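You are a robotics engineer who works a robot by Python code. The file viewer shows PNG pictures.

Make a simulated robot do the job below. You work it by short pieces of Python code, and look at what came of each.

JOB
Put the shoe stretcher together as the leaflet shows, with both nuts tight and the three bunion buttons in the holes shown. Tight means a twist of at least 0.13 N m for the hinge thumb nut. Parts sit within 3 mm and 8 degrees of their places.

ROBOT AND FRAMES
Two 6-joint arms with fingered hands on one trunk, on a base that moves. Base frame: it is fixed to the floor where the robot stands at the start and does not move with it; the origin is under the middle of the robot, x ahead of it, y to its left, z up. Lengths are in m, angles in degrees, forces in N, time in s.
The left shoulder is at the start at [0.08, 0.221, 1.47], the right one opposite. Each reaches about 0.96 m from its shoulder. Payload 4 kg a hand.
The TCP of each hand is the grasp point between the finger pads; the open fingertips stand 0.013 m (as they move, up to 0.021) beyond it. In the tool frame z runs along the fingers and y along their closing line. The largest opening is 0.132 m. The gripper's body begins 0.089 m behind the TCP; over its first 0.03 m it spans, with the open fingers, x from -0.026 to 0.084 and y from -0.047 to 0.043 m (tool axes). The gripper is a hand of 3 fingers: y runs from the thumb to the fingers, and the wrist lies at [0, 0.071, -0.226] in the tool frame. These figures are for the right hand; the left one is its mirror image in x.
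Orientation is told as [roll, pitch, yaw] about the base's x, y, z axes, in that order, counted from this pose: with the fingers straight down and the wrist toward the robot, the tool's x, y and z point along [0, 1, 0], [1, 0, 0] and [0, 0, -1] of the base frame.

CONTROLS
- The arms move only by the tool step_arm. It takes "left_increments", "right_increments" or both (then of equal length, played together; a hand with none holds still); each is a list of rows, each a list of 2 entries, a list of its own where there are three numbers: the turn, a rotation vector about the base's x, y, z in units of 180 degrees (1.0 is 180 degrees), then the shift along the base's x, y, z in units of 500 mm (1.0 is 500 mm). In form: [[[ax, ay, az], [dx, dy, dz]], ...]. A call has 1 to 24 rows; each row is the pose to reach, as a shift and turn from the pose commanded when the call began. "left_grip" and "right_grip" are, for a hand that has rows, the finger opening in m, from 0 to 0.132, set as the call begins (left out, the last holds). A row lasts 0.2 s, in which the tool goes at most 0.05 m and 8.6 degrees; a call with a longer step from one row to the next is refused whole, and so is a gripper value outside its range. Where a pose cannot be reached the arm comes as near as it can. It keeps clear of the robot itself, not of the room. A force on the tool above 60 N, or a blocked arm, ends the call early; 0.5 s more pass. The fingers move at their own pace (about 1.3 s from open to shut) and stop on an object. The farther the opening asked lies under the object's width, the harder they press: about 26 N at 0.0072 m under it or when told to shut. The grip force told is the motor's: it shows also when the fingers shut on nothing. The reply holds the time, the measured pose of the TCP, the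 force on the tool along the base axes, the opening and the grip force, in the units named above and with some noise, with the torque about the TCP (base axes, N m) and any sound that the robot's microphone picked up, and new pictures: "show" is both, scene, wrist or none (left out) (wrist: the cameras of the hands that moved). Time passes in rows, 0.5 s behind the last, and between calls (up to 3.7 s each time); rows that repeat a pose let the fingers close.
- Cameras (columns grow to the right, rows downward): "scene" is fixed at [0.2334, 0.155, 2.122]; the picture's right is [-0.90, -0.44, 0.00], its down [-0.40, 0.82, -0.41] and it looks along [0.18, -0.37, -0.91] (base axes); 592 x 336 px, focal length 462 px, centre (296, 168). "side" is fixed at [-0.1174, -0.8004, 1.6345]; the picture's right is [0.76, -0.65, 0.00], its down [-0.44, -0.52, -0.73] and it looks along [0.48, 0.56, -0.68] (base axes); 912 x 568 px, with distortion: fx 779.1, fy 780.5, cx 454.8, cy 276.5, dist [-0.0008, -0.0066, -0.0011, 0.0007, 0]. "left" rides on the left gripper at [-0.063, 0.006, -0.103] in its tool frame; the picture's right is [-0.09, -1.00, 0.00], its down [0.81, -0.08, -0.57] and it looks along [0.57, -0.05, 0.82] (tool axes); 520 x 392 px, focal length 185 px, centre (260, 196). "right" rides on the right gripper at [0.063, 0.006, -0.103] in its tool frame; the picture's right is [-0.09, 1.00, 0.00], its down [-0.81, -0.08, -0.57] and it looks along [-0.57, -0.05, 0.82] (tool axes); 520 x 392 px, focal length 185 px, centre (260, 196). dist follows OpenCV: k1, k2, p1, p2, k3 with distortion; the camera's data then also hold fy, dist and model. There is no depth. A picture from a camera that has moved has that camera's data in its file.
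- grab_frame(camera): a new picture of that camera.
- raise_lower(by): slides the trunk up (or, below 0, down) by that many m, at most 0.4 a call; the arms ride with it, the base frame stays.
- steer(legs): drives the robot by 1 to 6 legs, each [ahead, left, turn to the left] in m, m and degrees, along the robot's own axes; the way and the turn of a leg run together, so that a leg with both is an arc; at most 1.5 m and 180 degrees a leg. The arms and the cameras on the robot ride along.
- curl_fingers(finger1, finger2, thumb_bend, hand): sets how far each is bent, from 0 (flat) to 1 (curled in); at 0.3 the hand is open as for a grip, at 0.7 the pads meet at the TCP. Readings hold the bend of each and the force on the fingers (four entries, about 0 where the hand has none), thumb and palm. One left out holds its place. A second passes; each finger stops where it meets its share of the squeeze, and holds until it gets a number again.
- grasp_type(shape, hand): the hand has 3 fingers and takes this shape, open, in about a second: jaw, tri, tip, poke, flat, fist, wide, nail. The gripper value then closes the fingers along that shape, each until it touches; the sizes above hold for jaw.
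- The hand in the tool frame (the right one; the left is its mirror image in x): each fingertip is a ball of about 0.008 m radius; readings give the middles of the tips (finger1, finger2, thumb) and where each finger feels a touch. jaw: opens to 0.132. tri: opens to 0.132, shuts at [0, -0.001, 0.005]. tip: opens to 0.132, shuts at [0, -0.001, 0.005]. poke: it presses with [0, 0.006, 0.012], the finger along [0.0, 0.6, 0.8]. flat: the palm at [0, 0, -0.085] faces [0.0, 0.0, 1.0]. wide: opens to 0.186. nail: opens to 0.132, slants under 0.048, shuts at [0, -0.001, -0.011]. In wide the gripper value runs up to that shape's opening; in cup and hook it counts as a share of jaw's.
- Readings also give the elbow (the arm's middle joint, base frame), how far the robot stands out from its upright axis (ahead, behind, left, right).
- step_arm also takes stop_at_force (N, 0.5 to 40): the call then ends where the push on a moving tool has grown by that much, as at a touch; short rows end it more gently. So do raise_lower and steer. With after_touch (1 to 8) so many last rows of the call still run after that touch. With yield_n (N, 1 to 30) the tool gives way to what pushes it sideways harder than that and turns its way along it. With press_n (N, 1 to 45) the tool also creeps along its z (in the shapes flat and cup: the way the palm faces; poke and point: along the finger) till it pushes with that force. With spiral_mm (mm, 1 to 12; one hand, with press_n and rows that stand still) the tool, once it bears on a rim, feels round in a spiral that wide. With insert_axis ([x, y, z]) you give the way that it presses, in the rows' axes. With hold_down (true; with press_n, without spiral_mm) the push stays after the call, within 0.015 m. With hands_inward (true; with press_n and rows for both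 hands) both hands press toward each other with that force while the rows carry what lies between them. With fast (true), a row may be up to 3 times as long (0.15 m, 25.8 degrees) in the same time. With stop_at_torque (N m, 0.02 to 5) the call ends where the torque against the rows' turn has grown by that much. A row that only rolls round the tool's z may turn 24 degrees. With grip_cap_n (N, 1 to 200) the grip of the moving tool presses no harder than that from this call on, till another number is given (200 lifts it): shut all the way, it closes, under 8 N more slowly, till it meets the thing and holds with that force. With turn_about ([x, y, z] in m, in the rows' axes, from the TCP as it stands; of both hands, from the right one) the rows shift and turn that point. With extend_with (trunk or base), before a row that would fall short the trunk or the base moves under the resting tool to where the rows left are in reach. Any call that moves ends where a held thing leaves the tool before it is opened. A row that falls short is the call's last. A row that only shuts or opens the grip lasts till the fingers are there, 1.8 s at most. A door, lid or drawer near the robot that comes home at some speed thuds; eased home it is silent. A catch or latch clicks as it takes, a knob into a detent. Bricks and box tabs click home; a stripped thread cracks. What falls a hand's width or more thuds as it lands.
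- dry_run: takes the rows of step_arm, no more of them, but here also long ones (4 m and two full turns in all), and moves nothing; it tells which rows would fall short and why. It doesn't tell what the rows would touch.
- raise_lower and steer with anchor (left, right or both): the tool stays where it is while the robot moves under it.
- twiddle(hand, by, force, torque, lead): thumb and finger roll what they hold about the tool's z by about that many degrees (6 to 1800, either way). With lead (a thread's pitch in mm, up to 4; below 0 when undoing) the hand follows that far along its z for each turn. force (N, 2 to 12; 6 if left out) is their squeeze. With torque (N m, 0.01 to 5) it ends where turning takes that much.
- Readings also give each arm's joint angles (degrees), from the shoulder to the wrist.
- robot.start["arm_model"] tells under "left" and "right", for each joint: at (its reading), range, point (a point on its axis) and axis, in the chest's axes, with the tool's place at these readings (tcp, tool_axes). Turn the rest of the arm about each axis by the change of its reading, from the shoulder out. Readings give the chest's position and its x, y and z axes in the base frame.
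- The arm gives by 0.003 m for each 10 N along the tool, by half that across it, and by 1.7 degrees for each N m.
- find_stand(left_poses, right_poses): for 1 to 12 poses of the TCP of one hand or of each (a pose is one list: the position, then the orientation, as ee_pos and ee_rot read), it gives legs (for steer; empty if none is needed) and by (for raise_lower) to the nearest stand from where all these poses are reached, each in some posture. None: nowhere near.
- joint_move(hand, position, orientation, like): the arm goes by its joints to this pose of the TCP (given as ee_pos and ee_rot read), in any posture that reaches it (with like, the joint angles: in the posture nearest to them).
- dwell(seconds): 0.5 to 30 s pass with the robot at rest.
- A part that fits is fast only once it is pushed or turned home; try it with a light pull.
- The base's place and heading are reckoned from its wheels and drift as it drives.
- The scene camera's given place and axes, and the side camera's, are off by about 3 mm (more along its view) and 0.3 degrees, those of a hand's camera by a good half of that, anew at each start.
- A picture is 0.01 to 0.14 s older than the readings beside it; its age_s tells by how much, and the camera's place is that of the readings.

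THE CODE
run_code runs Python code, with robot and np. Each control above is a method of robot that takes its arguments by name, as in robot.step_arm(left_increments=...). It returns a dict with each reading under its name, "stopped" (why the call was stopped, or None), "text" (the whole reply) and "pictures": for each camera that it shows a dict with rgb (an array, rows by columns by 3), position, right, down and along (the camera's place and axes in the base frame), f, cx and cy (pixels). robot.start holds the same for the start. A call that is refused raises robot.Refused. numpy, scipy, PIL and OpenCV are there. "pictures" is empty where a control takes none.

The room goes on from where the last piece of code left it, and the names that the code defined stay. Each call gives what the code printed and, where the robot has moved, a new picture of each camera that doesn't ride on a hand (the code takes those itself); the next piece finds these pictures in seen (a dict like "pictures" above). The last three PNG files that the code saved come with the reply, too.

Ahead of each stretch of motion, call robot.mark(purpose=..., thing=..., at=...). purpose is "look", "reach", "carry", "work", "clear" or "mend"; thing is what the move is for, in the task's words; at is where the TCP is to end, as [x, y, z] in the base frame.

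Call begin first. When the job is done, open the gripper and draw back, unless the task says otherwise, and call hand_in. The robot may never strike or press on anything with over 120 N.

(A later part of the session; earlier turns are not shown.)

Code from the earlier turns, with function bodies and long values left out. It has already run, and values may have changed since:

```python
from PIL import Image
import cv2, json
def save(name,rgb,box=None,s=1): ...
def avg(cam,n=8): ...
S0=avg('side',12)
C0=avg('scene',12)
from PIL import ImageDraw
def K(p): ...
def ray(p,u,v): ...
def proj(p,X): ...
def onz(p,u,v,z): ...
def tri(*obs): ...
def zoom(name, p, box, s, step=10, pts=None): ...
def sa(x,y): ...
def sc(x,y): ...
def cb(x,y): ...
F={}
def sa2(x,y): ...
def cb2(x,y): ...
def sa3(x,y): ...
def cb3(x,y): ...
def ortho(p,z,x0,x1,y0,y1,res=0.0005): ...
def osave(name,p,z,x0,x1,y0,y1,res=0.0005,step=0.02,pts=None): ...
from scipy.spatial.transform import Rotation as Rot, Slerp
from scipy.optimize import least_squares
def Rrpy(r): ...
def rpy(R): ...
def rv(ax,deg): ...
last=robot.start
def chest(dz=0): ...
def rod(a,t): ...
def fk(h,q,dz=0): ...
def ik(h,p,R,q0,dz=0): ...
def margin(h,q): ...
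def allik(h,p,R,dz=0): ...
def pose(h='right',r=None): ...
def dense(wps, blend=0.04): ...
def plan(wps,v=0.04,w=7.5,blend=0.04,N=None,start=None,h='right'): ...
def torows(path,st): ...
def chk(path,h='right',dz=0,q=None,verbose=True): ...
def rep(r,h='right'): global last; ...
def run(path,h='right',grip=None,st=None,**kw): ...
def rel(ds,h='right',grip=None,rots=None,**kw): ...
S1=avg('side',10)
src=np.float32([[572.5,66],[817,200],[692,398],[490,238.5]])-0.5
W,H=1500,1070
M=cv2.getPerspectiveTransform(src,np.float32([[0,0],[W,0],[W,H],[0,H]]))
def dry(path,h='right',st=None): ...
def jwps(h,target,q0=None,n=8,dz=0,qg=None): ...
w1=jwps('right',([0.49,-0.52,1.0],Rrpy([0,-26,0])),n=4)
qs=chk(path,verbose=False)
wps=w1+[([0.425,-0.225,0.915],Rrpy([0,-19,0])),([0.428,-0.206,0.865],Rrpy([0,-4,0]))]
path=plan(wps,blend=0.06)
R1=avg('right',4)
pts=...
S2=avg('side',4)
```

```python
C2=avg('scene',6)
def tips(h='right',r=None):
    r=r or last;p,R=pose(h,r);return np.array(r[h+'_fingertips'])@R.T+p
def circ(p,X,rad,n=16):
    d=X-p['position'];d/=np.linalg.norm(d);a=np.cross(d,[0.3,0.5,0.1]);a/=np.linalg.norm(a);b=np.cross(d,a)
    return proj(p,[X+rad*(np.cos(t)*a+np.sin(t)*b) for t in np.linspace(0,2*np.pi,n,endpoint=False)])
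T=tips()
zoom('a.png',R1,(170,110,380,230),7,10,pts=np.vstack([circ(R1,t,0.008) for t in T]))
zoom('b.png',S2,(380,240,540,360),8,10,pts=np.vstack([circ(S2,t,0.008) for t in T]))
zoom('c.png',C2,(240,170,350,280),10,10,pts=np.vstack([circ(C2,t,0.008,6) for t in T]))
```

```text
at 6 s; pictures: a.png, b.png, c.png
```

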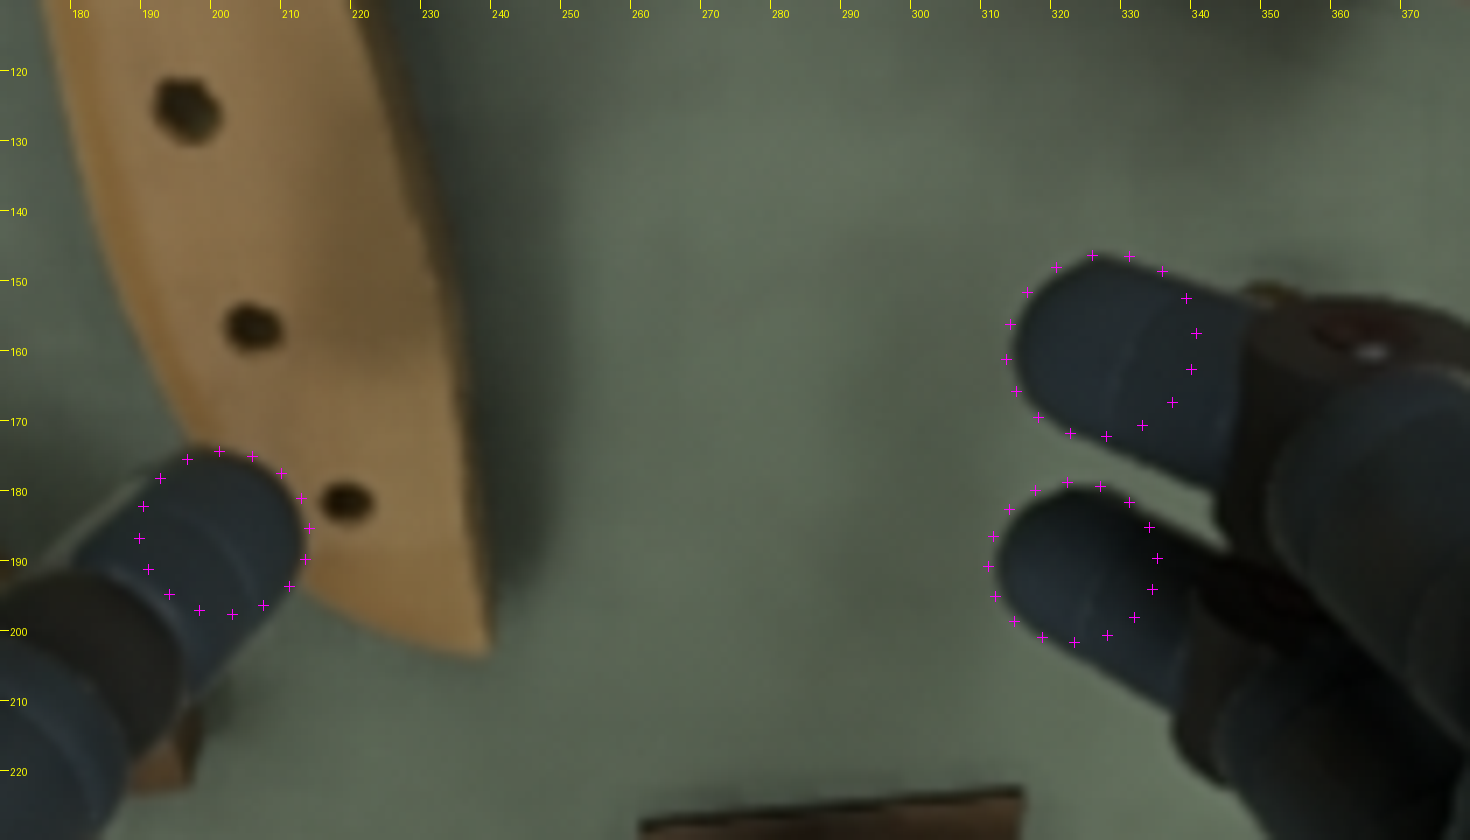

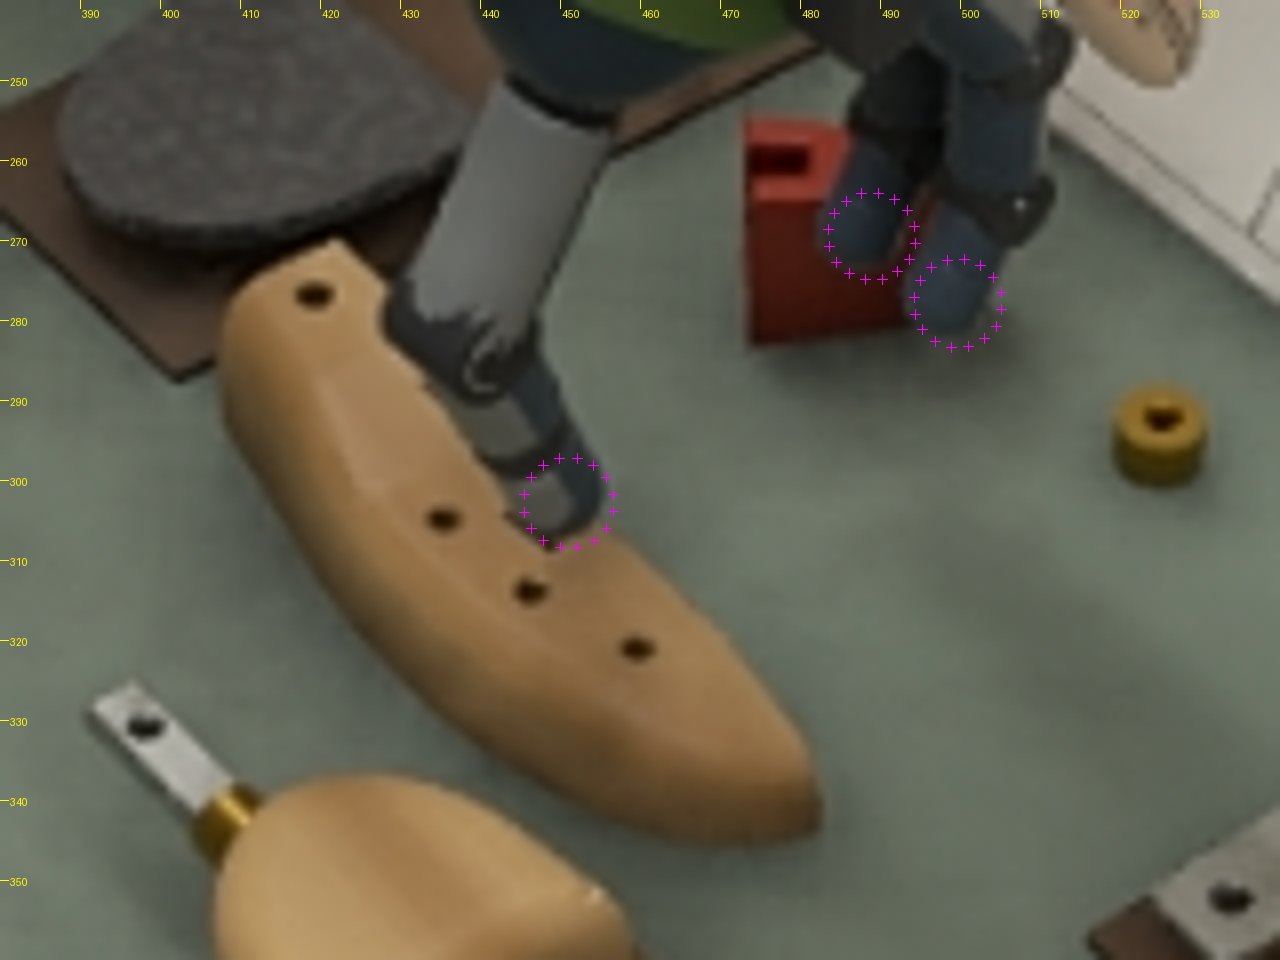

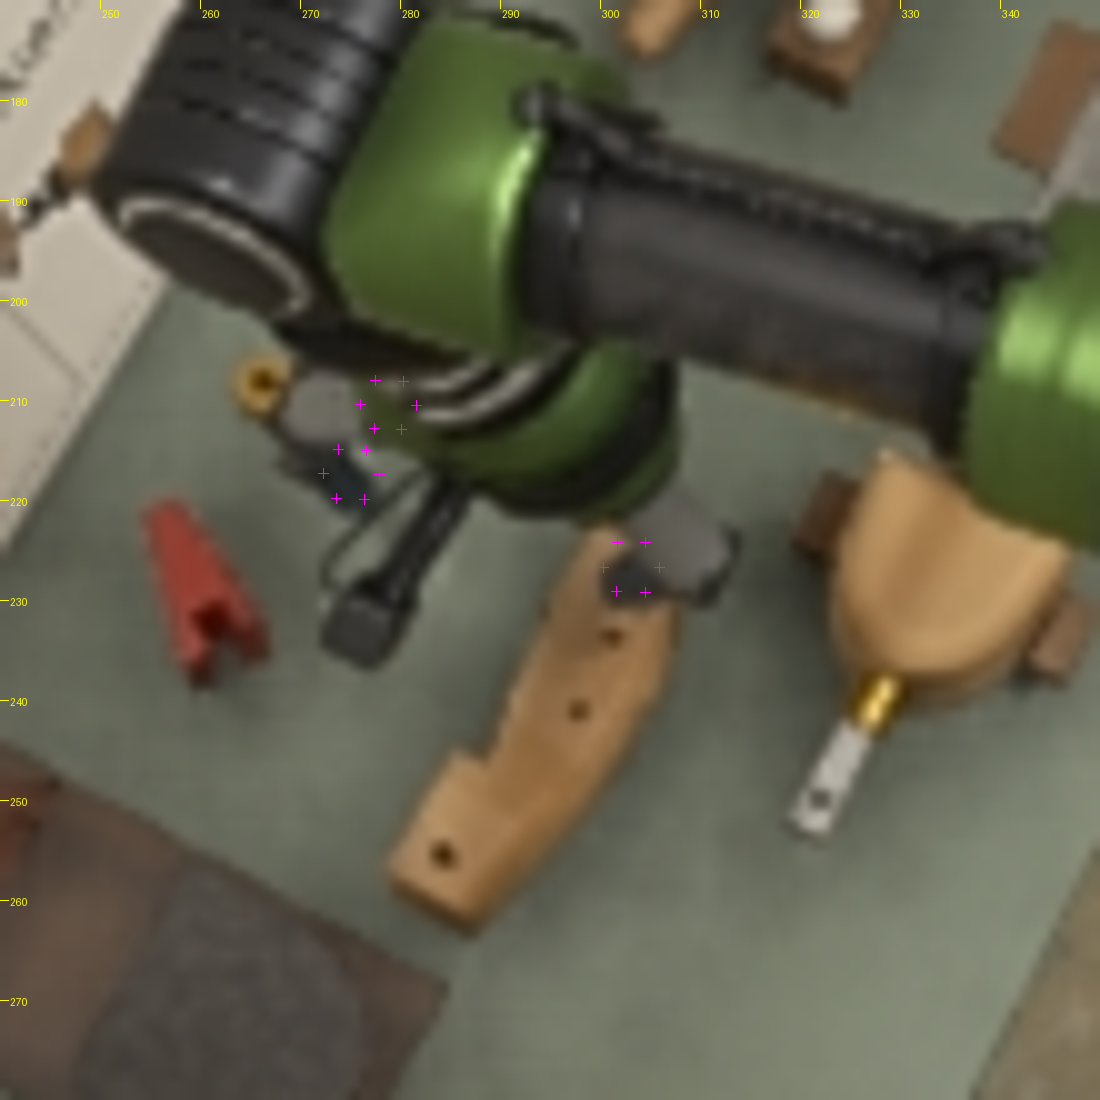

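```python
zoom('a.png',R1,(160,210,350,330),8,10)
zoom('b.png',R1,(70,0,250,210),6.5,10)
zoom('c.png',R1,(300,20,420,130),9,10)
```

```text
at 6 s; pictures: a.png, b.png, c.png
```

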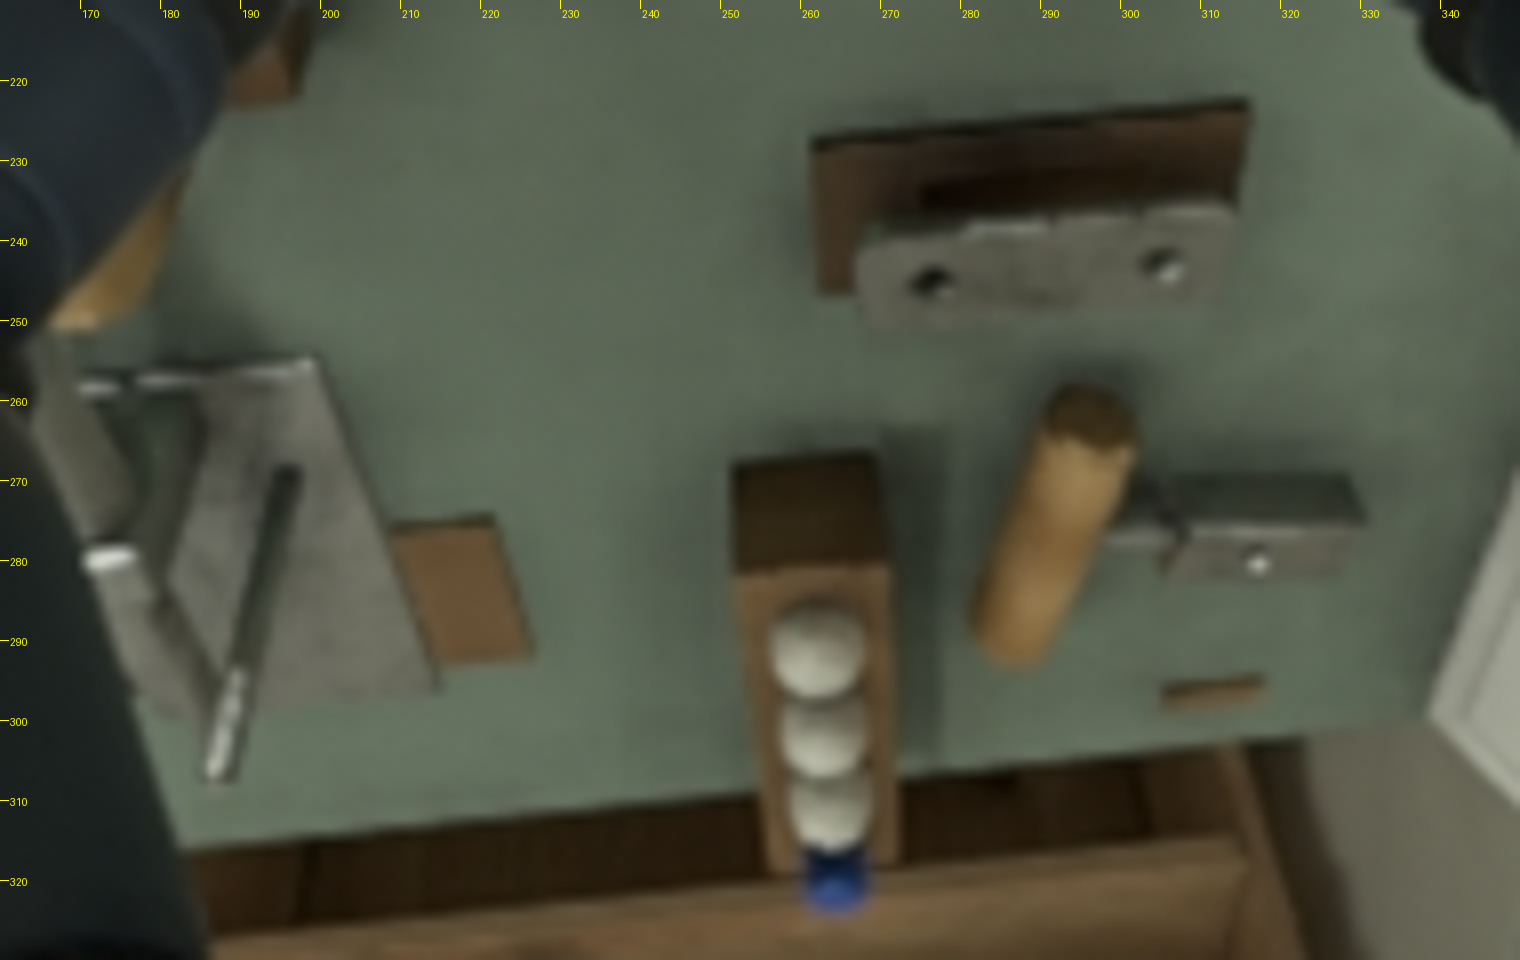

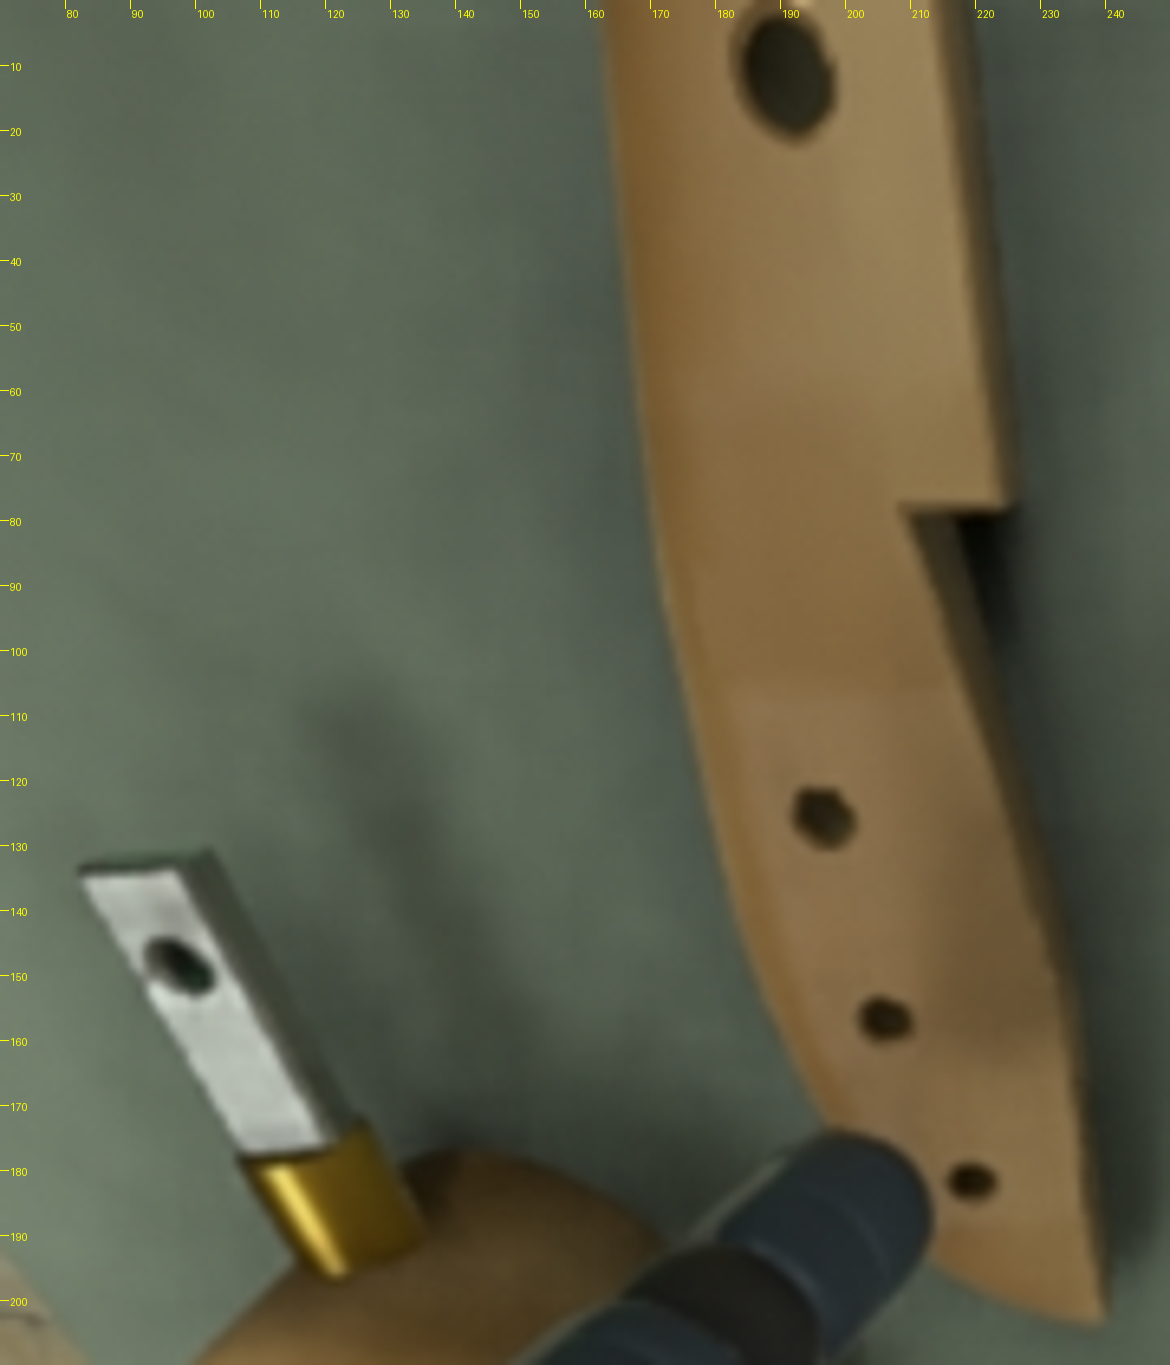

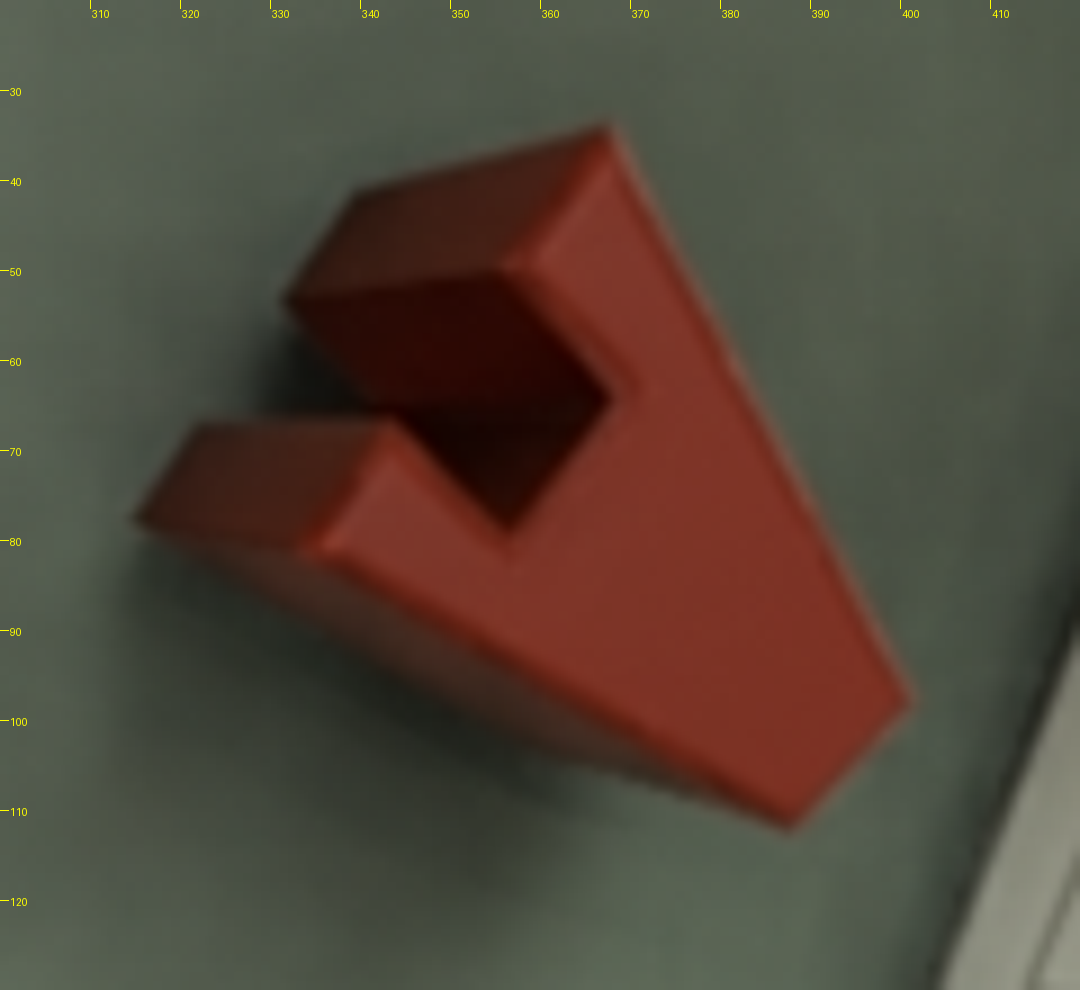

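```python
CAM={'side':S0,'scene':C0,'R1':R1}
OBS=[]; KNOWN={}
def ob(name,cam,u,v,s=0.35): OBS.append((name,cam,u,v,s))
def ob2(name,a,b,s=0.35):
    ob(name,'side',a[1],a[2],s); ob(name,'scene',b[1],b[2],s)
ob2('tang',sa(128,146),cb(720,1198)); ob2('pl_nh',sa(508,827),cb(1050,798),.6); ob2('pl_fh',sa(752,672),cb(884,712),.6)
ob2('pl_nt',sa(900,1245),cb(1200,505),.6); ob2('pl_ft',sa(1148,1065),cb(1040,425),.6); ob2('post',sa(657,665),cb(986,703))
ob2('st_n',sc(571,617),cb(543,609)); ob2('st_f',sc(675,552),cb(440,559)); ob2('nut1',sc(524,287),cb(164,781))
ob2('handle',sc(1012,729),cb(504,286)); ob2('b1',sc(731,825),cb(731,413)); ob2('b2',sc(820,905),cb(775,334)); ob2('b3',sc(911,988),cb(819,259))
ob2('blue',sc(1009,1058),cb(862,178),.6); ob2('scrap',sc(1256,955),cb(607,105),.5)
ob2('nut2',sa2(330,203),cb2(226,792)); ob2('ring',sa2(501,547),cb2(599,508)); ob2('Bh1',sa2(780,341),cb2(360,387)); ob2('tph',sa2(364,816),cb2(908,472))
ob2('A0',sc(112,180),cb(251,1121));ob2('A1',sc(209,331),cb(380,979));ob2('A2',sc(273,379),cb(414,906));ob2('A3',sc(348,416),cb(431,830))
sb=lambda x,y:(S2,380+x/8,240+y/8); cc=lambda x,y:(C2,240+x/10,170+y/10)
ob2('a0',sb(314,295),cc(444,855));ob2('a1',sb(443,519),cc(579,711));ob2('a2',sb(531,591),cc(613,637)); ob('a3','side',*sb(637,649)[1:])
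ra=lambda x,y:(160+x/8,210+y/8); rb=lambda x,y:(70+x/6.5,y/6.5); rc=lambda x,y:(300+x/9,20+y/9)
for n,q in [('a0',rb(783,75)),('a1',rb(824,818)),('a2',rb(886,1019)),('a3',rb(972,1182)),('tang',rb(180,966)),('st_n',ra(933,283)),('st_f',ra(1164,266)),('handle',ra(1258,560)),('b1',ra(817,651)),('b2',ra(824,733)),('b3',ra(830,811)),('scrap',ra(1212,695)),('pl_fh',ra(318,362)),('pl_ft',ra(443,690)),('studF',ra(220,773))]: ob(n,'R1',*q,0.5)
ob('studF','side',*sa(814,616)[1:]); 
for n,q in [('w1',rc(610,125)),('w2',rc(322,547)),('w3',rc(913,700)),('w4',rc(793,828))]: ob(n,'R1',*q,0.7)
ob('w1','side',*sa2(503,998)[1:],.6); ob('w2','side',*sa2(514,1085)[1:],.6); ob('w3','side',*sa2(747,1020)[1:],.8); ob('w4','side',*sa2(749,1050)[1:],.8)
for i,t in enumerate(T):
    KNOWN['t1_%d'%i]=t; u,v=proj(S2,t); ob('t1_%d'%i,'side',u-0.9,v-1.2,0.6)
def corr(p,x):
    q=dict(p);Rm=Rot.from_rotvec(x[3:]).as_matrix();q['position']=p['position']+x[:3]
    for k in('right','down','along'): q[k]=Rm@p[k]
    return q
def BA(verbose=True):
    global CX,PT
    cams=list(CAM);names=[n for n in dict.fromkeys(o[0] for o in OBS) if n not in KNOWN and sum(o[0]==n for o in OBS)>1]
    X0=[tri(*[(CAM[o[1]],o[2],o[3]) for o in OBS if o[0]==n])[0] for n in names]
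    nc=len(cams)
    by={c:[o for o in OBS if o[1]==c and (o[0] in names or o[0] in KNOWN)] for c in cams}
    def f(x):
        P=dict(KNOWN);P.update({n:x[6*nc+3*i:6*nc+3*i+3] for i,n in enumerate(names)});res=[]
        for i,c in enumerate(cams):
            xc=x[6*i:6*i+6];sp,sr=(0.004,0.3) if c in('side','scene') else (0.0008,0.15)
            res.append(np.r_[xc[:3]/sp,np.degrees(xc[3:])/sr])
            if by[c]:
                uv=np.atleast_2d(proj(corr(CAM[c],xc),[P[o[0]] for o in by[c]]))
                res.append(((uv-np.array([o[2:4] for o in by[c]]))/np.array([o[4] for o in by[c]])[:,None]).ravel())
        return np.concatenate(res)
    s=least_squares(f,np.r_[np.zeros(6*nc),np.ravel(X0)],x_scale=1e-3,loss='soft_l1',f_scale=2)
    CX={c:s.x[6*i:6*i+6] for i,c in enumerate(cams)};PT={n:s.x[6*nc+3*i:6*nc+3*i+3] for i,n in enumerate(names)}
    if verbose:
        print('rms',np.sqrt(np.mean(s.fun**2)))
        for c in cams: print(c,(CX[c][:3]*1e3).round(1),np.degrees(CX[c][3:]).round(2))
def cS(p=None): return corr(p or S0,CX['side'])
def cC(p=None): return corr(p or C0,CX['scene'])
BA()
for n,v in PT.items(): print(n,v)
R1c=corr(R1,CX['R1'])
osave('a.png',R1c,PT['a1'][2],0.35,0.54,-0.27,-0.09,0.00015,0.01)
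```

```text
rms 0.2850331742147865
side [ 0.1 -0.6  0.1] [-0.05  0.02 -0.04]
scene [-0.9  0.   2.1] [-0.14 -0.06 -0.07]
R1 [-0.5 -0.6 -1.1] [ 0.02  0.07 -0.02]
tang [ 0.3112 -0.1789  0.8309]
pl_nh [ 0.2742 -0.3405  0.804 ]
pl_fh [ 0.3327 -0.3432  0.8031]
pl_nt [ 0.2697 -0.4505  0.8017]
pl_ft [ 0.3277 -0.4533  0.803 ]
post [ 0.303  -0.3484  0.8357]
st_n [ 0.4368 -0.3241  0.8178]
st_f [ 0.4726 -0.3259  0.8182]
nut1 [ 0.5163 -0.2265  0.8121]
handle [ 0.4959 -0.4196  0.8146]
b1 [ 0.4105 -0.4032  0.8307]
b2 [ 0.4092 -0.4332  0.8306]
b3 [ 0.4073 -0.4632  0.8311]
blue [ 0.4065 -0.4925  0.8355]
scrap [ 0.4961 -0.4982  0.8018]
nut2 [0.6674 0.1242 0.8119]
ring [ 0.6084 -0.0021  0.8143]
Bh1 [ 0.6922 -0.0004  0.8288]
tph [ 0.5247 -0.0543  0.8172]
A0 [ 0.4415 -0.1392  0.8359]
A1 [ 0.428  -0.1951  0.8283]
A2 [ 0.4291 -0.2195  0.8281]
A3 [ 0.4347 -0.2426  0.8284]
a0 [ 0.4    -0.1157  0.836 ]
a1 [ 0.385  -0.172   0.8289]
a2 [ 0.3855 -0.1959  0.8285]
a3 [ 0.3906 -0.2195  0.8287]
studF [ 0.321  -0.3699  0.8558]
w1 [ 0.493  -0.1331  0.8388]
w2 [ 0.478  -0.1535  0.8392]
w3 [ 0.5242 -0.1679  0.8381]
w4 [ 0.5169 -0.1756  0.8393]
at 6 s; pictures: a.png
```

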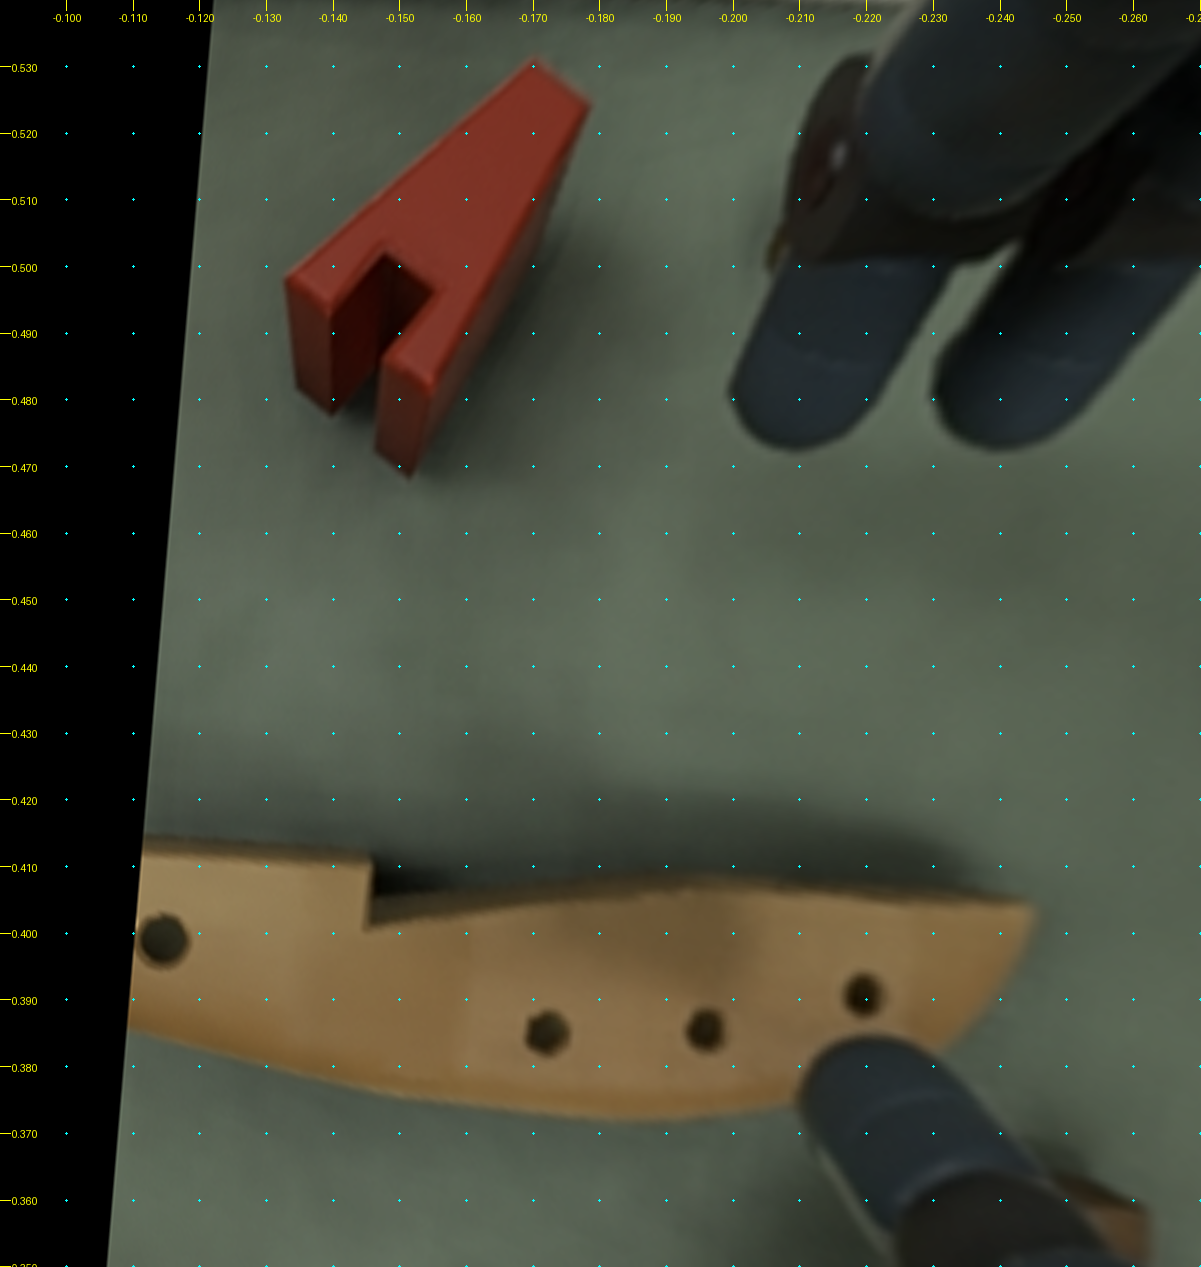

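```python
GA=np.array([0.3868,-0.1875,0.8195]);RA=Rrpy([0,0,4])
robot.mark(purpose='reach',thing='near toe half',at=GA.tolist())
path=plan([(GA+[0.001,0,0.04],Rrpy([0,-1,4])),(GA,RA)],v=0.025,blend=0.012)
print(dry(path)); r=run(path)
if not r['stopped']:
    R2=avg('right',2)
    r=rel([[0,0,0]],grip=0.0)
    R3=avg('right',3)
    save('a.png',np.hstack([R2['rgb'],R3['rgb']]),None,1.5)
```

```text
every row is in reach
t 8.4 stopped None
  ee_pos [0.3859, -0.1885, 0.8202];  ee_rot [0.0, -0.1, 4.2];  force [0.4, -0.2, -0.2];  moment [0.02, -0.02, 0.02];  gripper_width 0.066;  grasp_force 0.2;  finger forces [0.1, 0.0, 0.1, 0.0, 0.0, 0.1];  fingertips [[0.0118, 0.0411, 0.0045], [-0.0115, 0.041, 0.0047], [-0.0003, -0.042, 0.0046]];  joint angles [-5.5, 5.7, 0.0, 61.4, 1.0, -106.9, 1.3]; chest [0.0051, 0.0017, 1.5841]
  | right joints allow a turn about the tool's z of: [170.0, -170.0]
t 10.3 stopped None
  ee_pos [0.3858, -0.1886, 0.8199];  ee_rot [0.1, 0.0, 4.1];  force [0.2, -0.4, 0.5];  moment [0.0, -0.01, 0.0];  gripper_width 0.0337;  grasp_force 26.3;  finger forces [12.0, 12.8, 0.0, 0.1, 24.7, 0.0];  fingertips [[0.0123, 0.0249, 0.0052], [-0.012, 0.0253, 0.0048], [0.0007, -0.0227, 0.0032]];  joint angles [-5.5, 5.7, 0.0, 61.4, 1.0, -106.9, 1.3]; chest [0.0053, 0.0016, 1.5841]
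  | left_mean force: [-0.04, 0.07, -0.06]
  | right_mean force: [0.12, 0.08, -0.03]
  | right_touch: [[0.0107, 0.0201, 0.0047], [-0.0108, 0.0198, 0.0049], [-0.0007, -0.016, 0.0035]]
  | right joints allow a turn about the tool's z of: [170.0, -170.0]
at 10 s; pictures: scene, side, a.png
```

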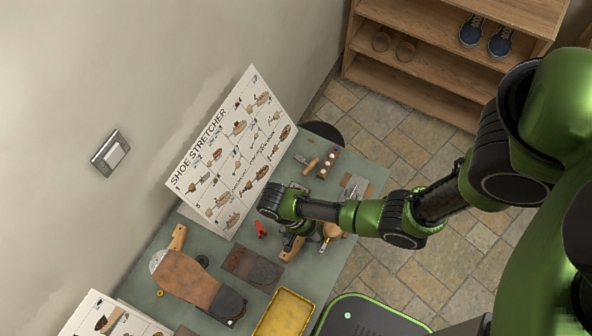

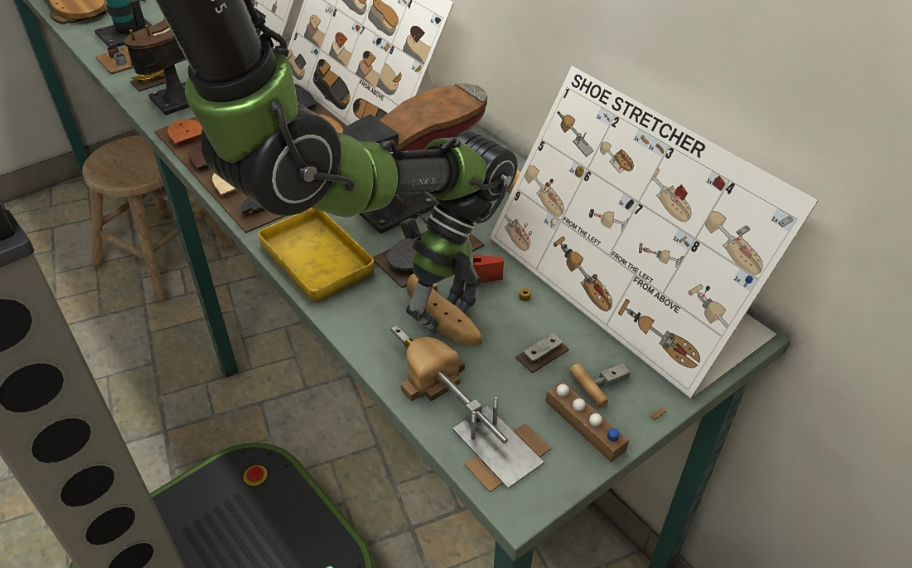

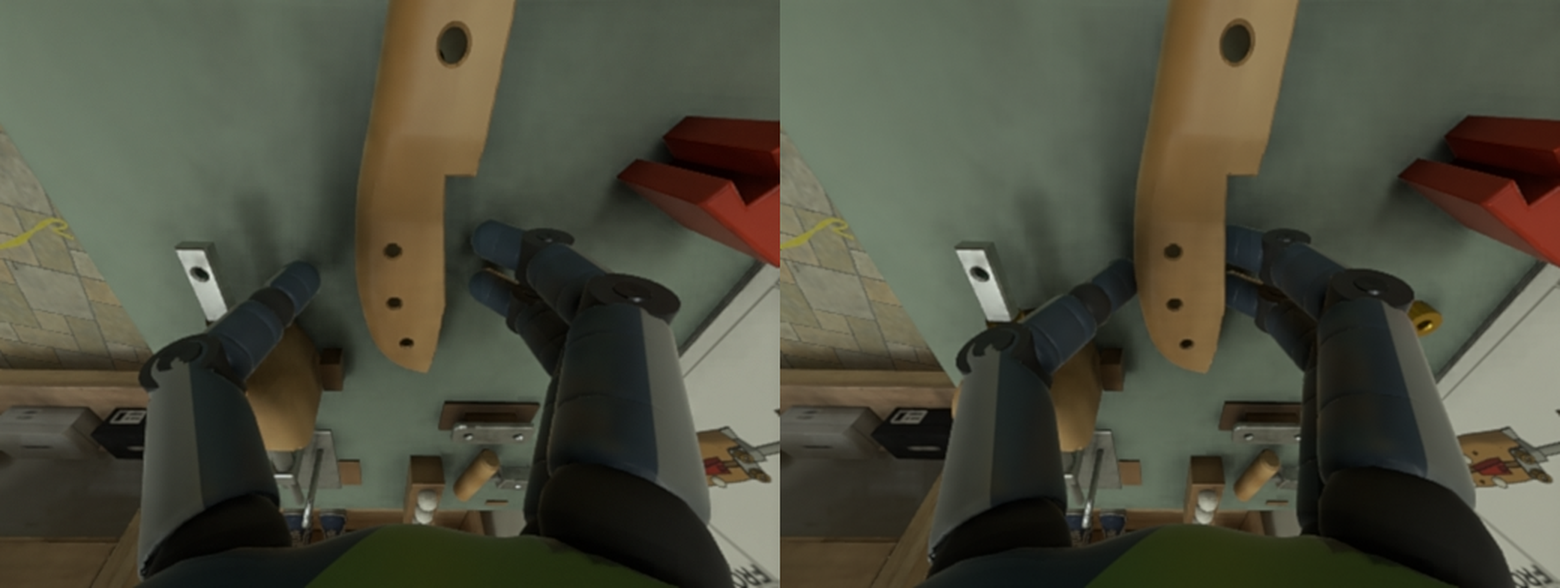

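```python
zoom('a.png',R3,(270,0,340,60),14,5)
zoom('b.png',R2,(170,270,370,360),7.5,10)
```

```text
at 10 s; pictures: a.png, b.png
```

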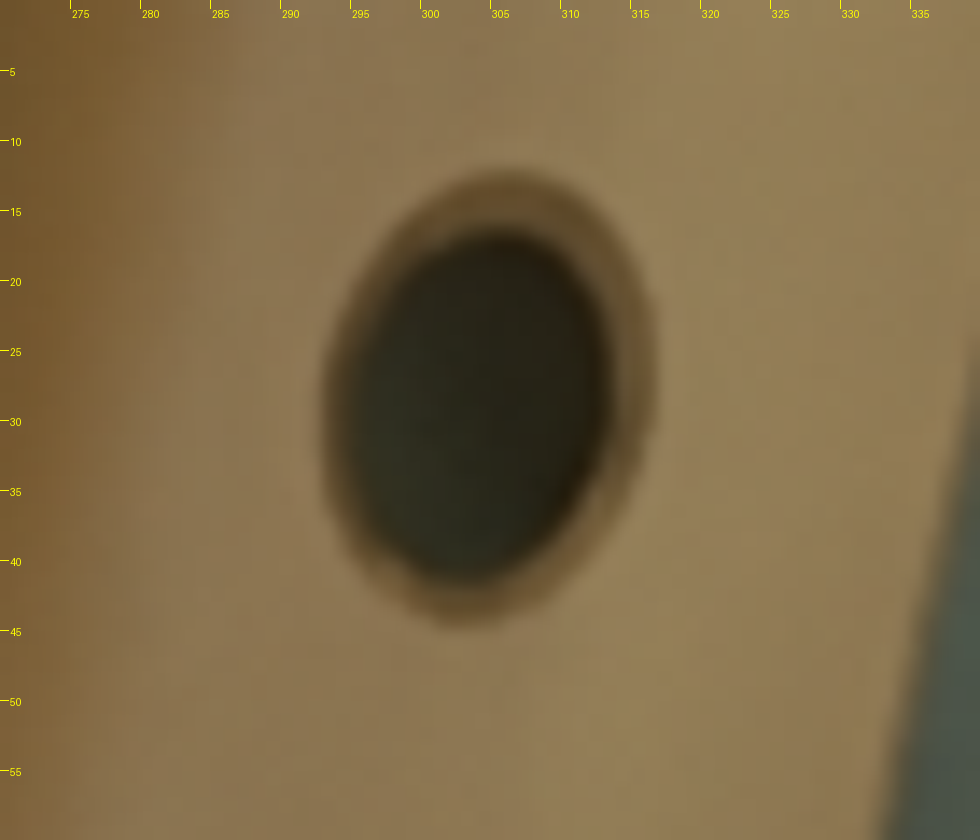

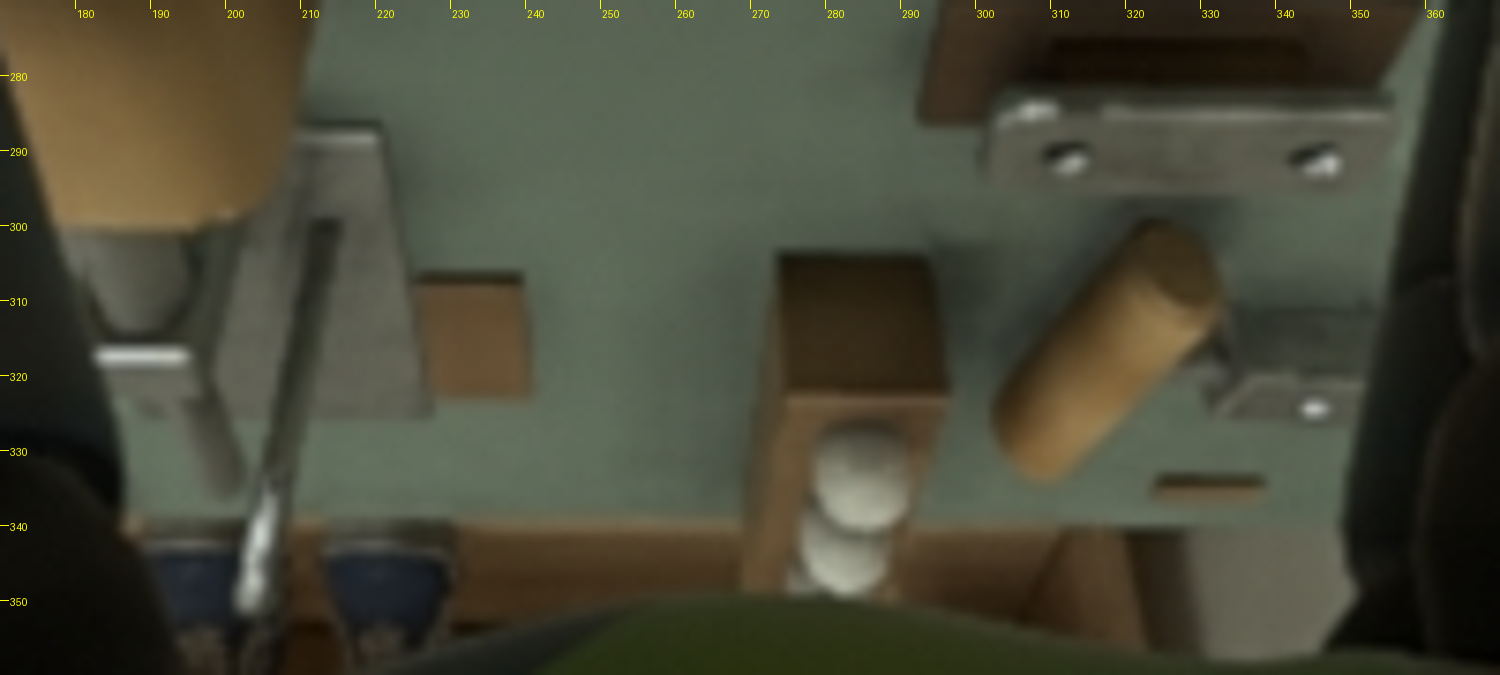

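```python
def totool(pic,h='right',r=None):
    p,R=pose(h,r);q=dict(pic);q['position']=R.T@(pic['position']-p)
    for k in('right','down','along'): q[k]=R.T@pic[k]
    return q
R3t=totool(R3); print({k:R3t[k] for k in('position','right','down','along')})
hA=onz(R3t,305.0,28.4,-0.016); print('hole in tool',hA,'world',pose()[0]+pose()[1]@hA)
print('dia',np.linalg.norm(onz(R3t,292.7,29.5,-0.016)-onz(R3t,317,27,-0.016)),np.linalg.norm(onz(R3t,294.8,29.5,-0.017)-onz(R3t,313.7,28,-0.017)))
def plane_img(p,o,a,b,na,nb,res):
    A,B=np.meshgrid(np.arange(na)*res,np.arange(nb)*res)
    X=np.array(o)+A[...,None]*np.array(a)+B[...,None]*np.array(b)
    uv=proj(p,X.reshape(-1,3)).reshape(nb,na,2).astype(np.float32)-0.5
    return cv2.remap(p['rgb'],uv[...,0],uv[...,1],cv2.INTER_CUBIC)
def profile(pt,x=0,y0=-0.08,y1=0.08,z0=-0.09,z1=0.03,res=0.0002):
    im=Image.fromarray(plane_img(pt,[x,y0,z0],[0,1,0],[0,0,1],int((y1-y0)/res),int((z1-z0)/res),res));d=ImageDraw.Draw(im)
    for y in np.arange(y0,y1,0.01):
        d.text(((y-y0)/res,0),'%.0f'%(y*1e3),fill=(255,255,0))
        for z in np.arange(z0,z1,0.01):
            u,v=(y-y0)/res,(z-z0)/res;d.ellipse([u-1,v-1,u+1,v+1],fill=(0,255,255))
    for z in np.arange(z0,z1,0.01): d.text((0,(z-z0)/res),'%.0f'%(z*1e3),fill=(255,255,0))
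    return np.array(im)
S3=avg('side',4)
Image.fromarray(np.hstack([profile(R3t),profile(totool(cS(S3)))])).save('a.png')
Image.fromarray(profile(totool(cS(S3)),0,-0.1,0.16,-0.3,0.03,0.0003)).save('b.png')
```

```text
{'position': array([ 0.0636,  0.0045, -0.1026]), 'right': array([-0.0927,  0.9957, -0.0006]), 'down': array([-0.813 , -0.076 , -0.5772]), 'along': array([-0.5748, -0.053 ,  0.8166])}
hole in tool [ 0.0726  0.0212 -0.016 ] world [ 0.4018 -0.1147  0.836 ]
dia 0.008418388669393026 0.006488325875306933
at 10 s; pictures: a.png, b.png
```

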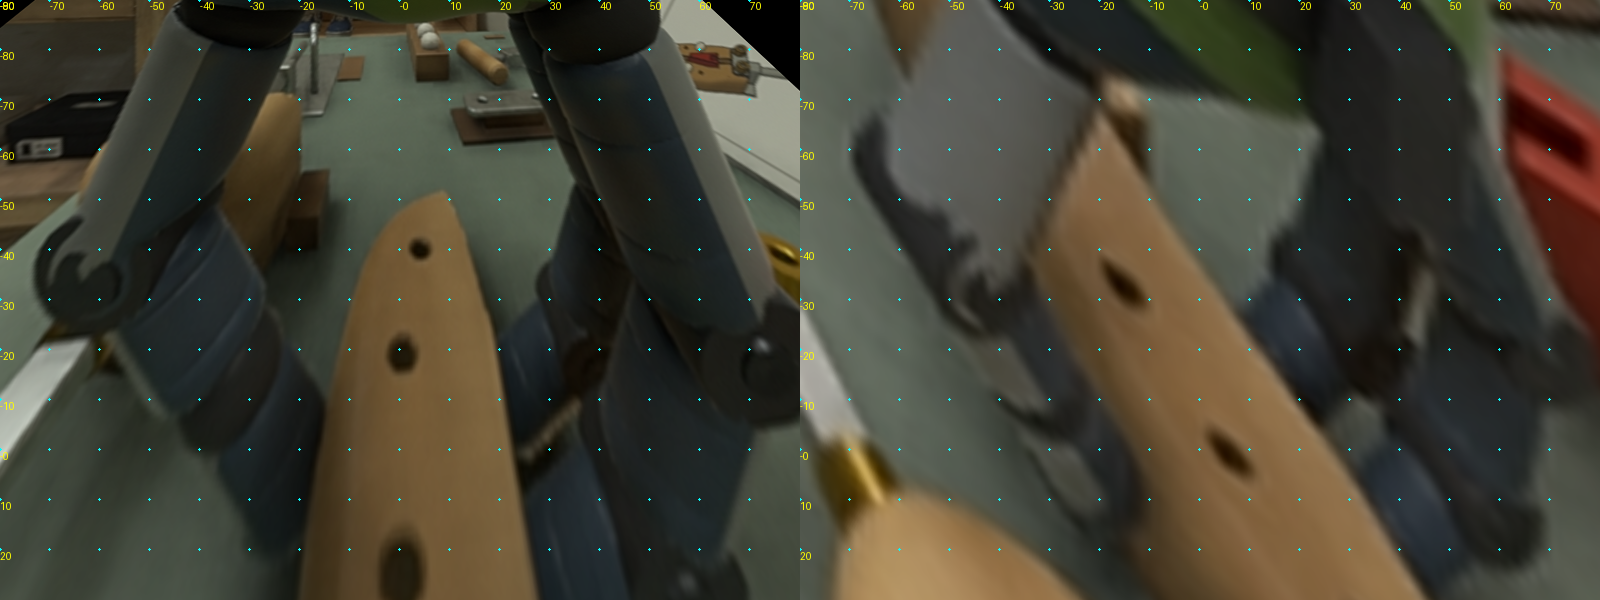

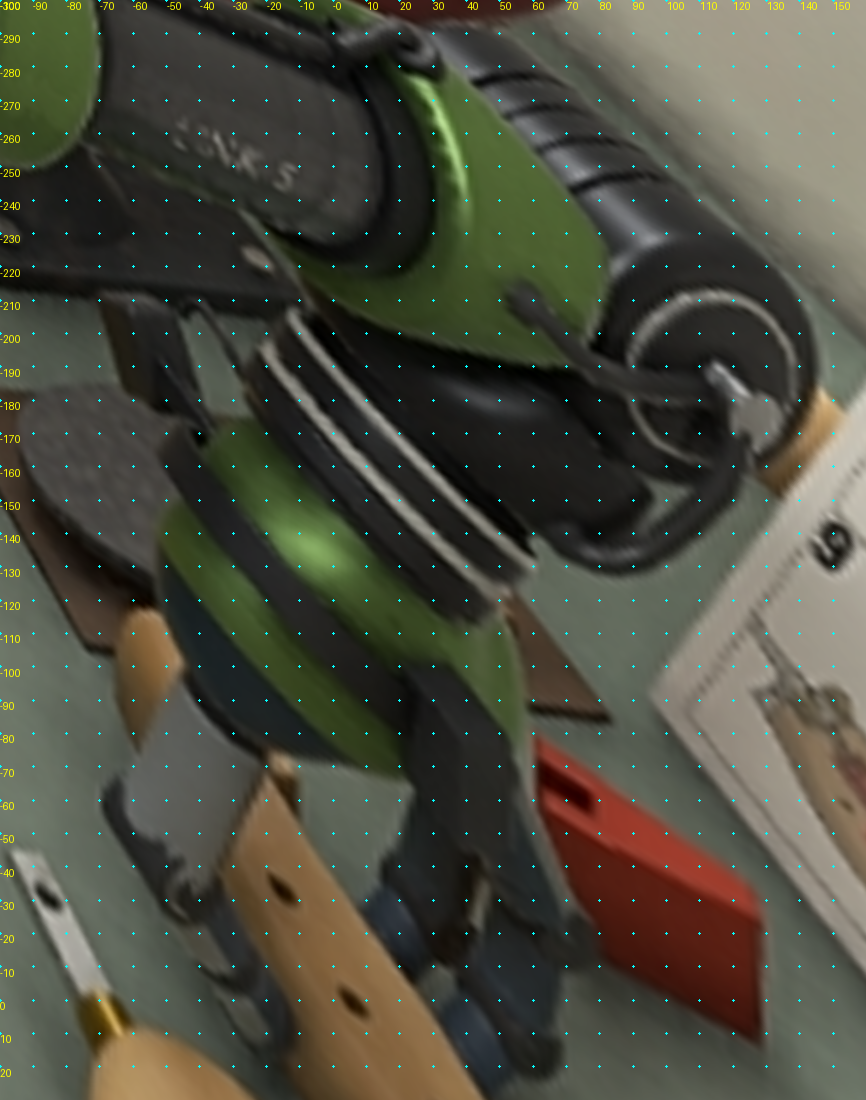

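```python
p0,R0=pose(); RA=R0.copy(); zA=p0[2]
studN=np.array([0.2850,-0.3682])
off=RA@hA
HA=np.r_[studN-off[:2],zA+0.0615]
Ry=lambda a: rv([0,1,0],a)
wps=[(p0+[0,-0.004,0.035],Ry(-1)@RA),(p0+[-0.005,-0.08,0.08],Ry(-9)@RA),([0.33,-0.40,zA+0.082],Ry(-6)@RA),(HA+[0.004,-0.003,0.012],Ry(-1)@RA),(HA,RA)]
path=plan(wps,v=0.032,blend=0.04); qs=chk(path,verbose=False); print(len(path),[round(margin('right',q)) for q in qs]); t=dry(path); print(t)
if t.startswith('every'):
    robot.mark(purpose='carry',thing='near toe half',at=[HA[0],HA[1],zA+0.001])
    r=run(path)
    R4=avg('right',4);S4=avg('side',6);C4=avg('scene',4)
    zoom('a.png',R4,(0,0,520,392),2.8,20,pts=proj(R4,[PT['studF'],np.r_[studN,0.856],PT['post']]))
    zoom('b.png',S4,(420,340,560,480),9,10,pts=proj(cS(),[PT['studF'],np.r_[studN,0.856]]))
```

```text
13 [5, 2, 1, 1, 1, 1, 2, 2, 3, 4, 5, 6, 7]
every row is in reach
t 13.4 stopped None
  ee_pos [0.2687, -0.4409, 0.8816];  ee_rot [0.2, 0.2, 4.3];  force [-0.5, -0.9, -0.1];  moment [-0.01, -0.03, 0.0];  gripper_width 0.0333;  grasp_force 26.2;  finger forces [12.1, 11.9, 0.1, 0.0, 23.7, 0.1];  fingertips [[0.0124, 0.0233, 0.0058], [-0.012, 0.0253, 0.0048], [0.0007, -0.0227, 0.0032]];  joint angles [40.1, -4.8, 0.0, 84.3, -28.1, -108.3, -46.5]; chest [0.0041, 0.0014, 1.5839]
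  | right_touch: [[0.0104, 0.019, 0.0047], [-0.0105, 0.02, 0.0058], [-0.0014, -0.0159, 0.0031]]
  | right joints allow a turn about the tool's z of: [20.0, -120.0]
at 13 s; pictures: scene, side, a.png, b.png
```

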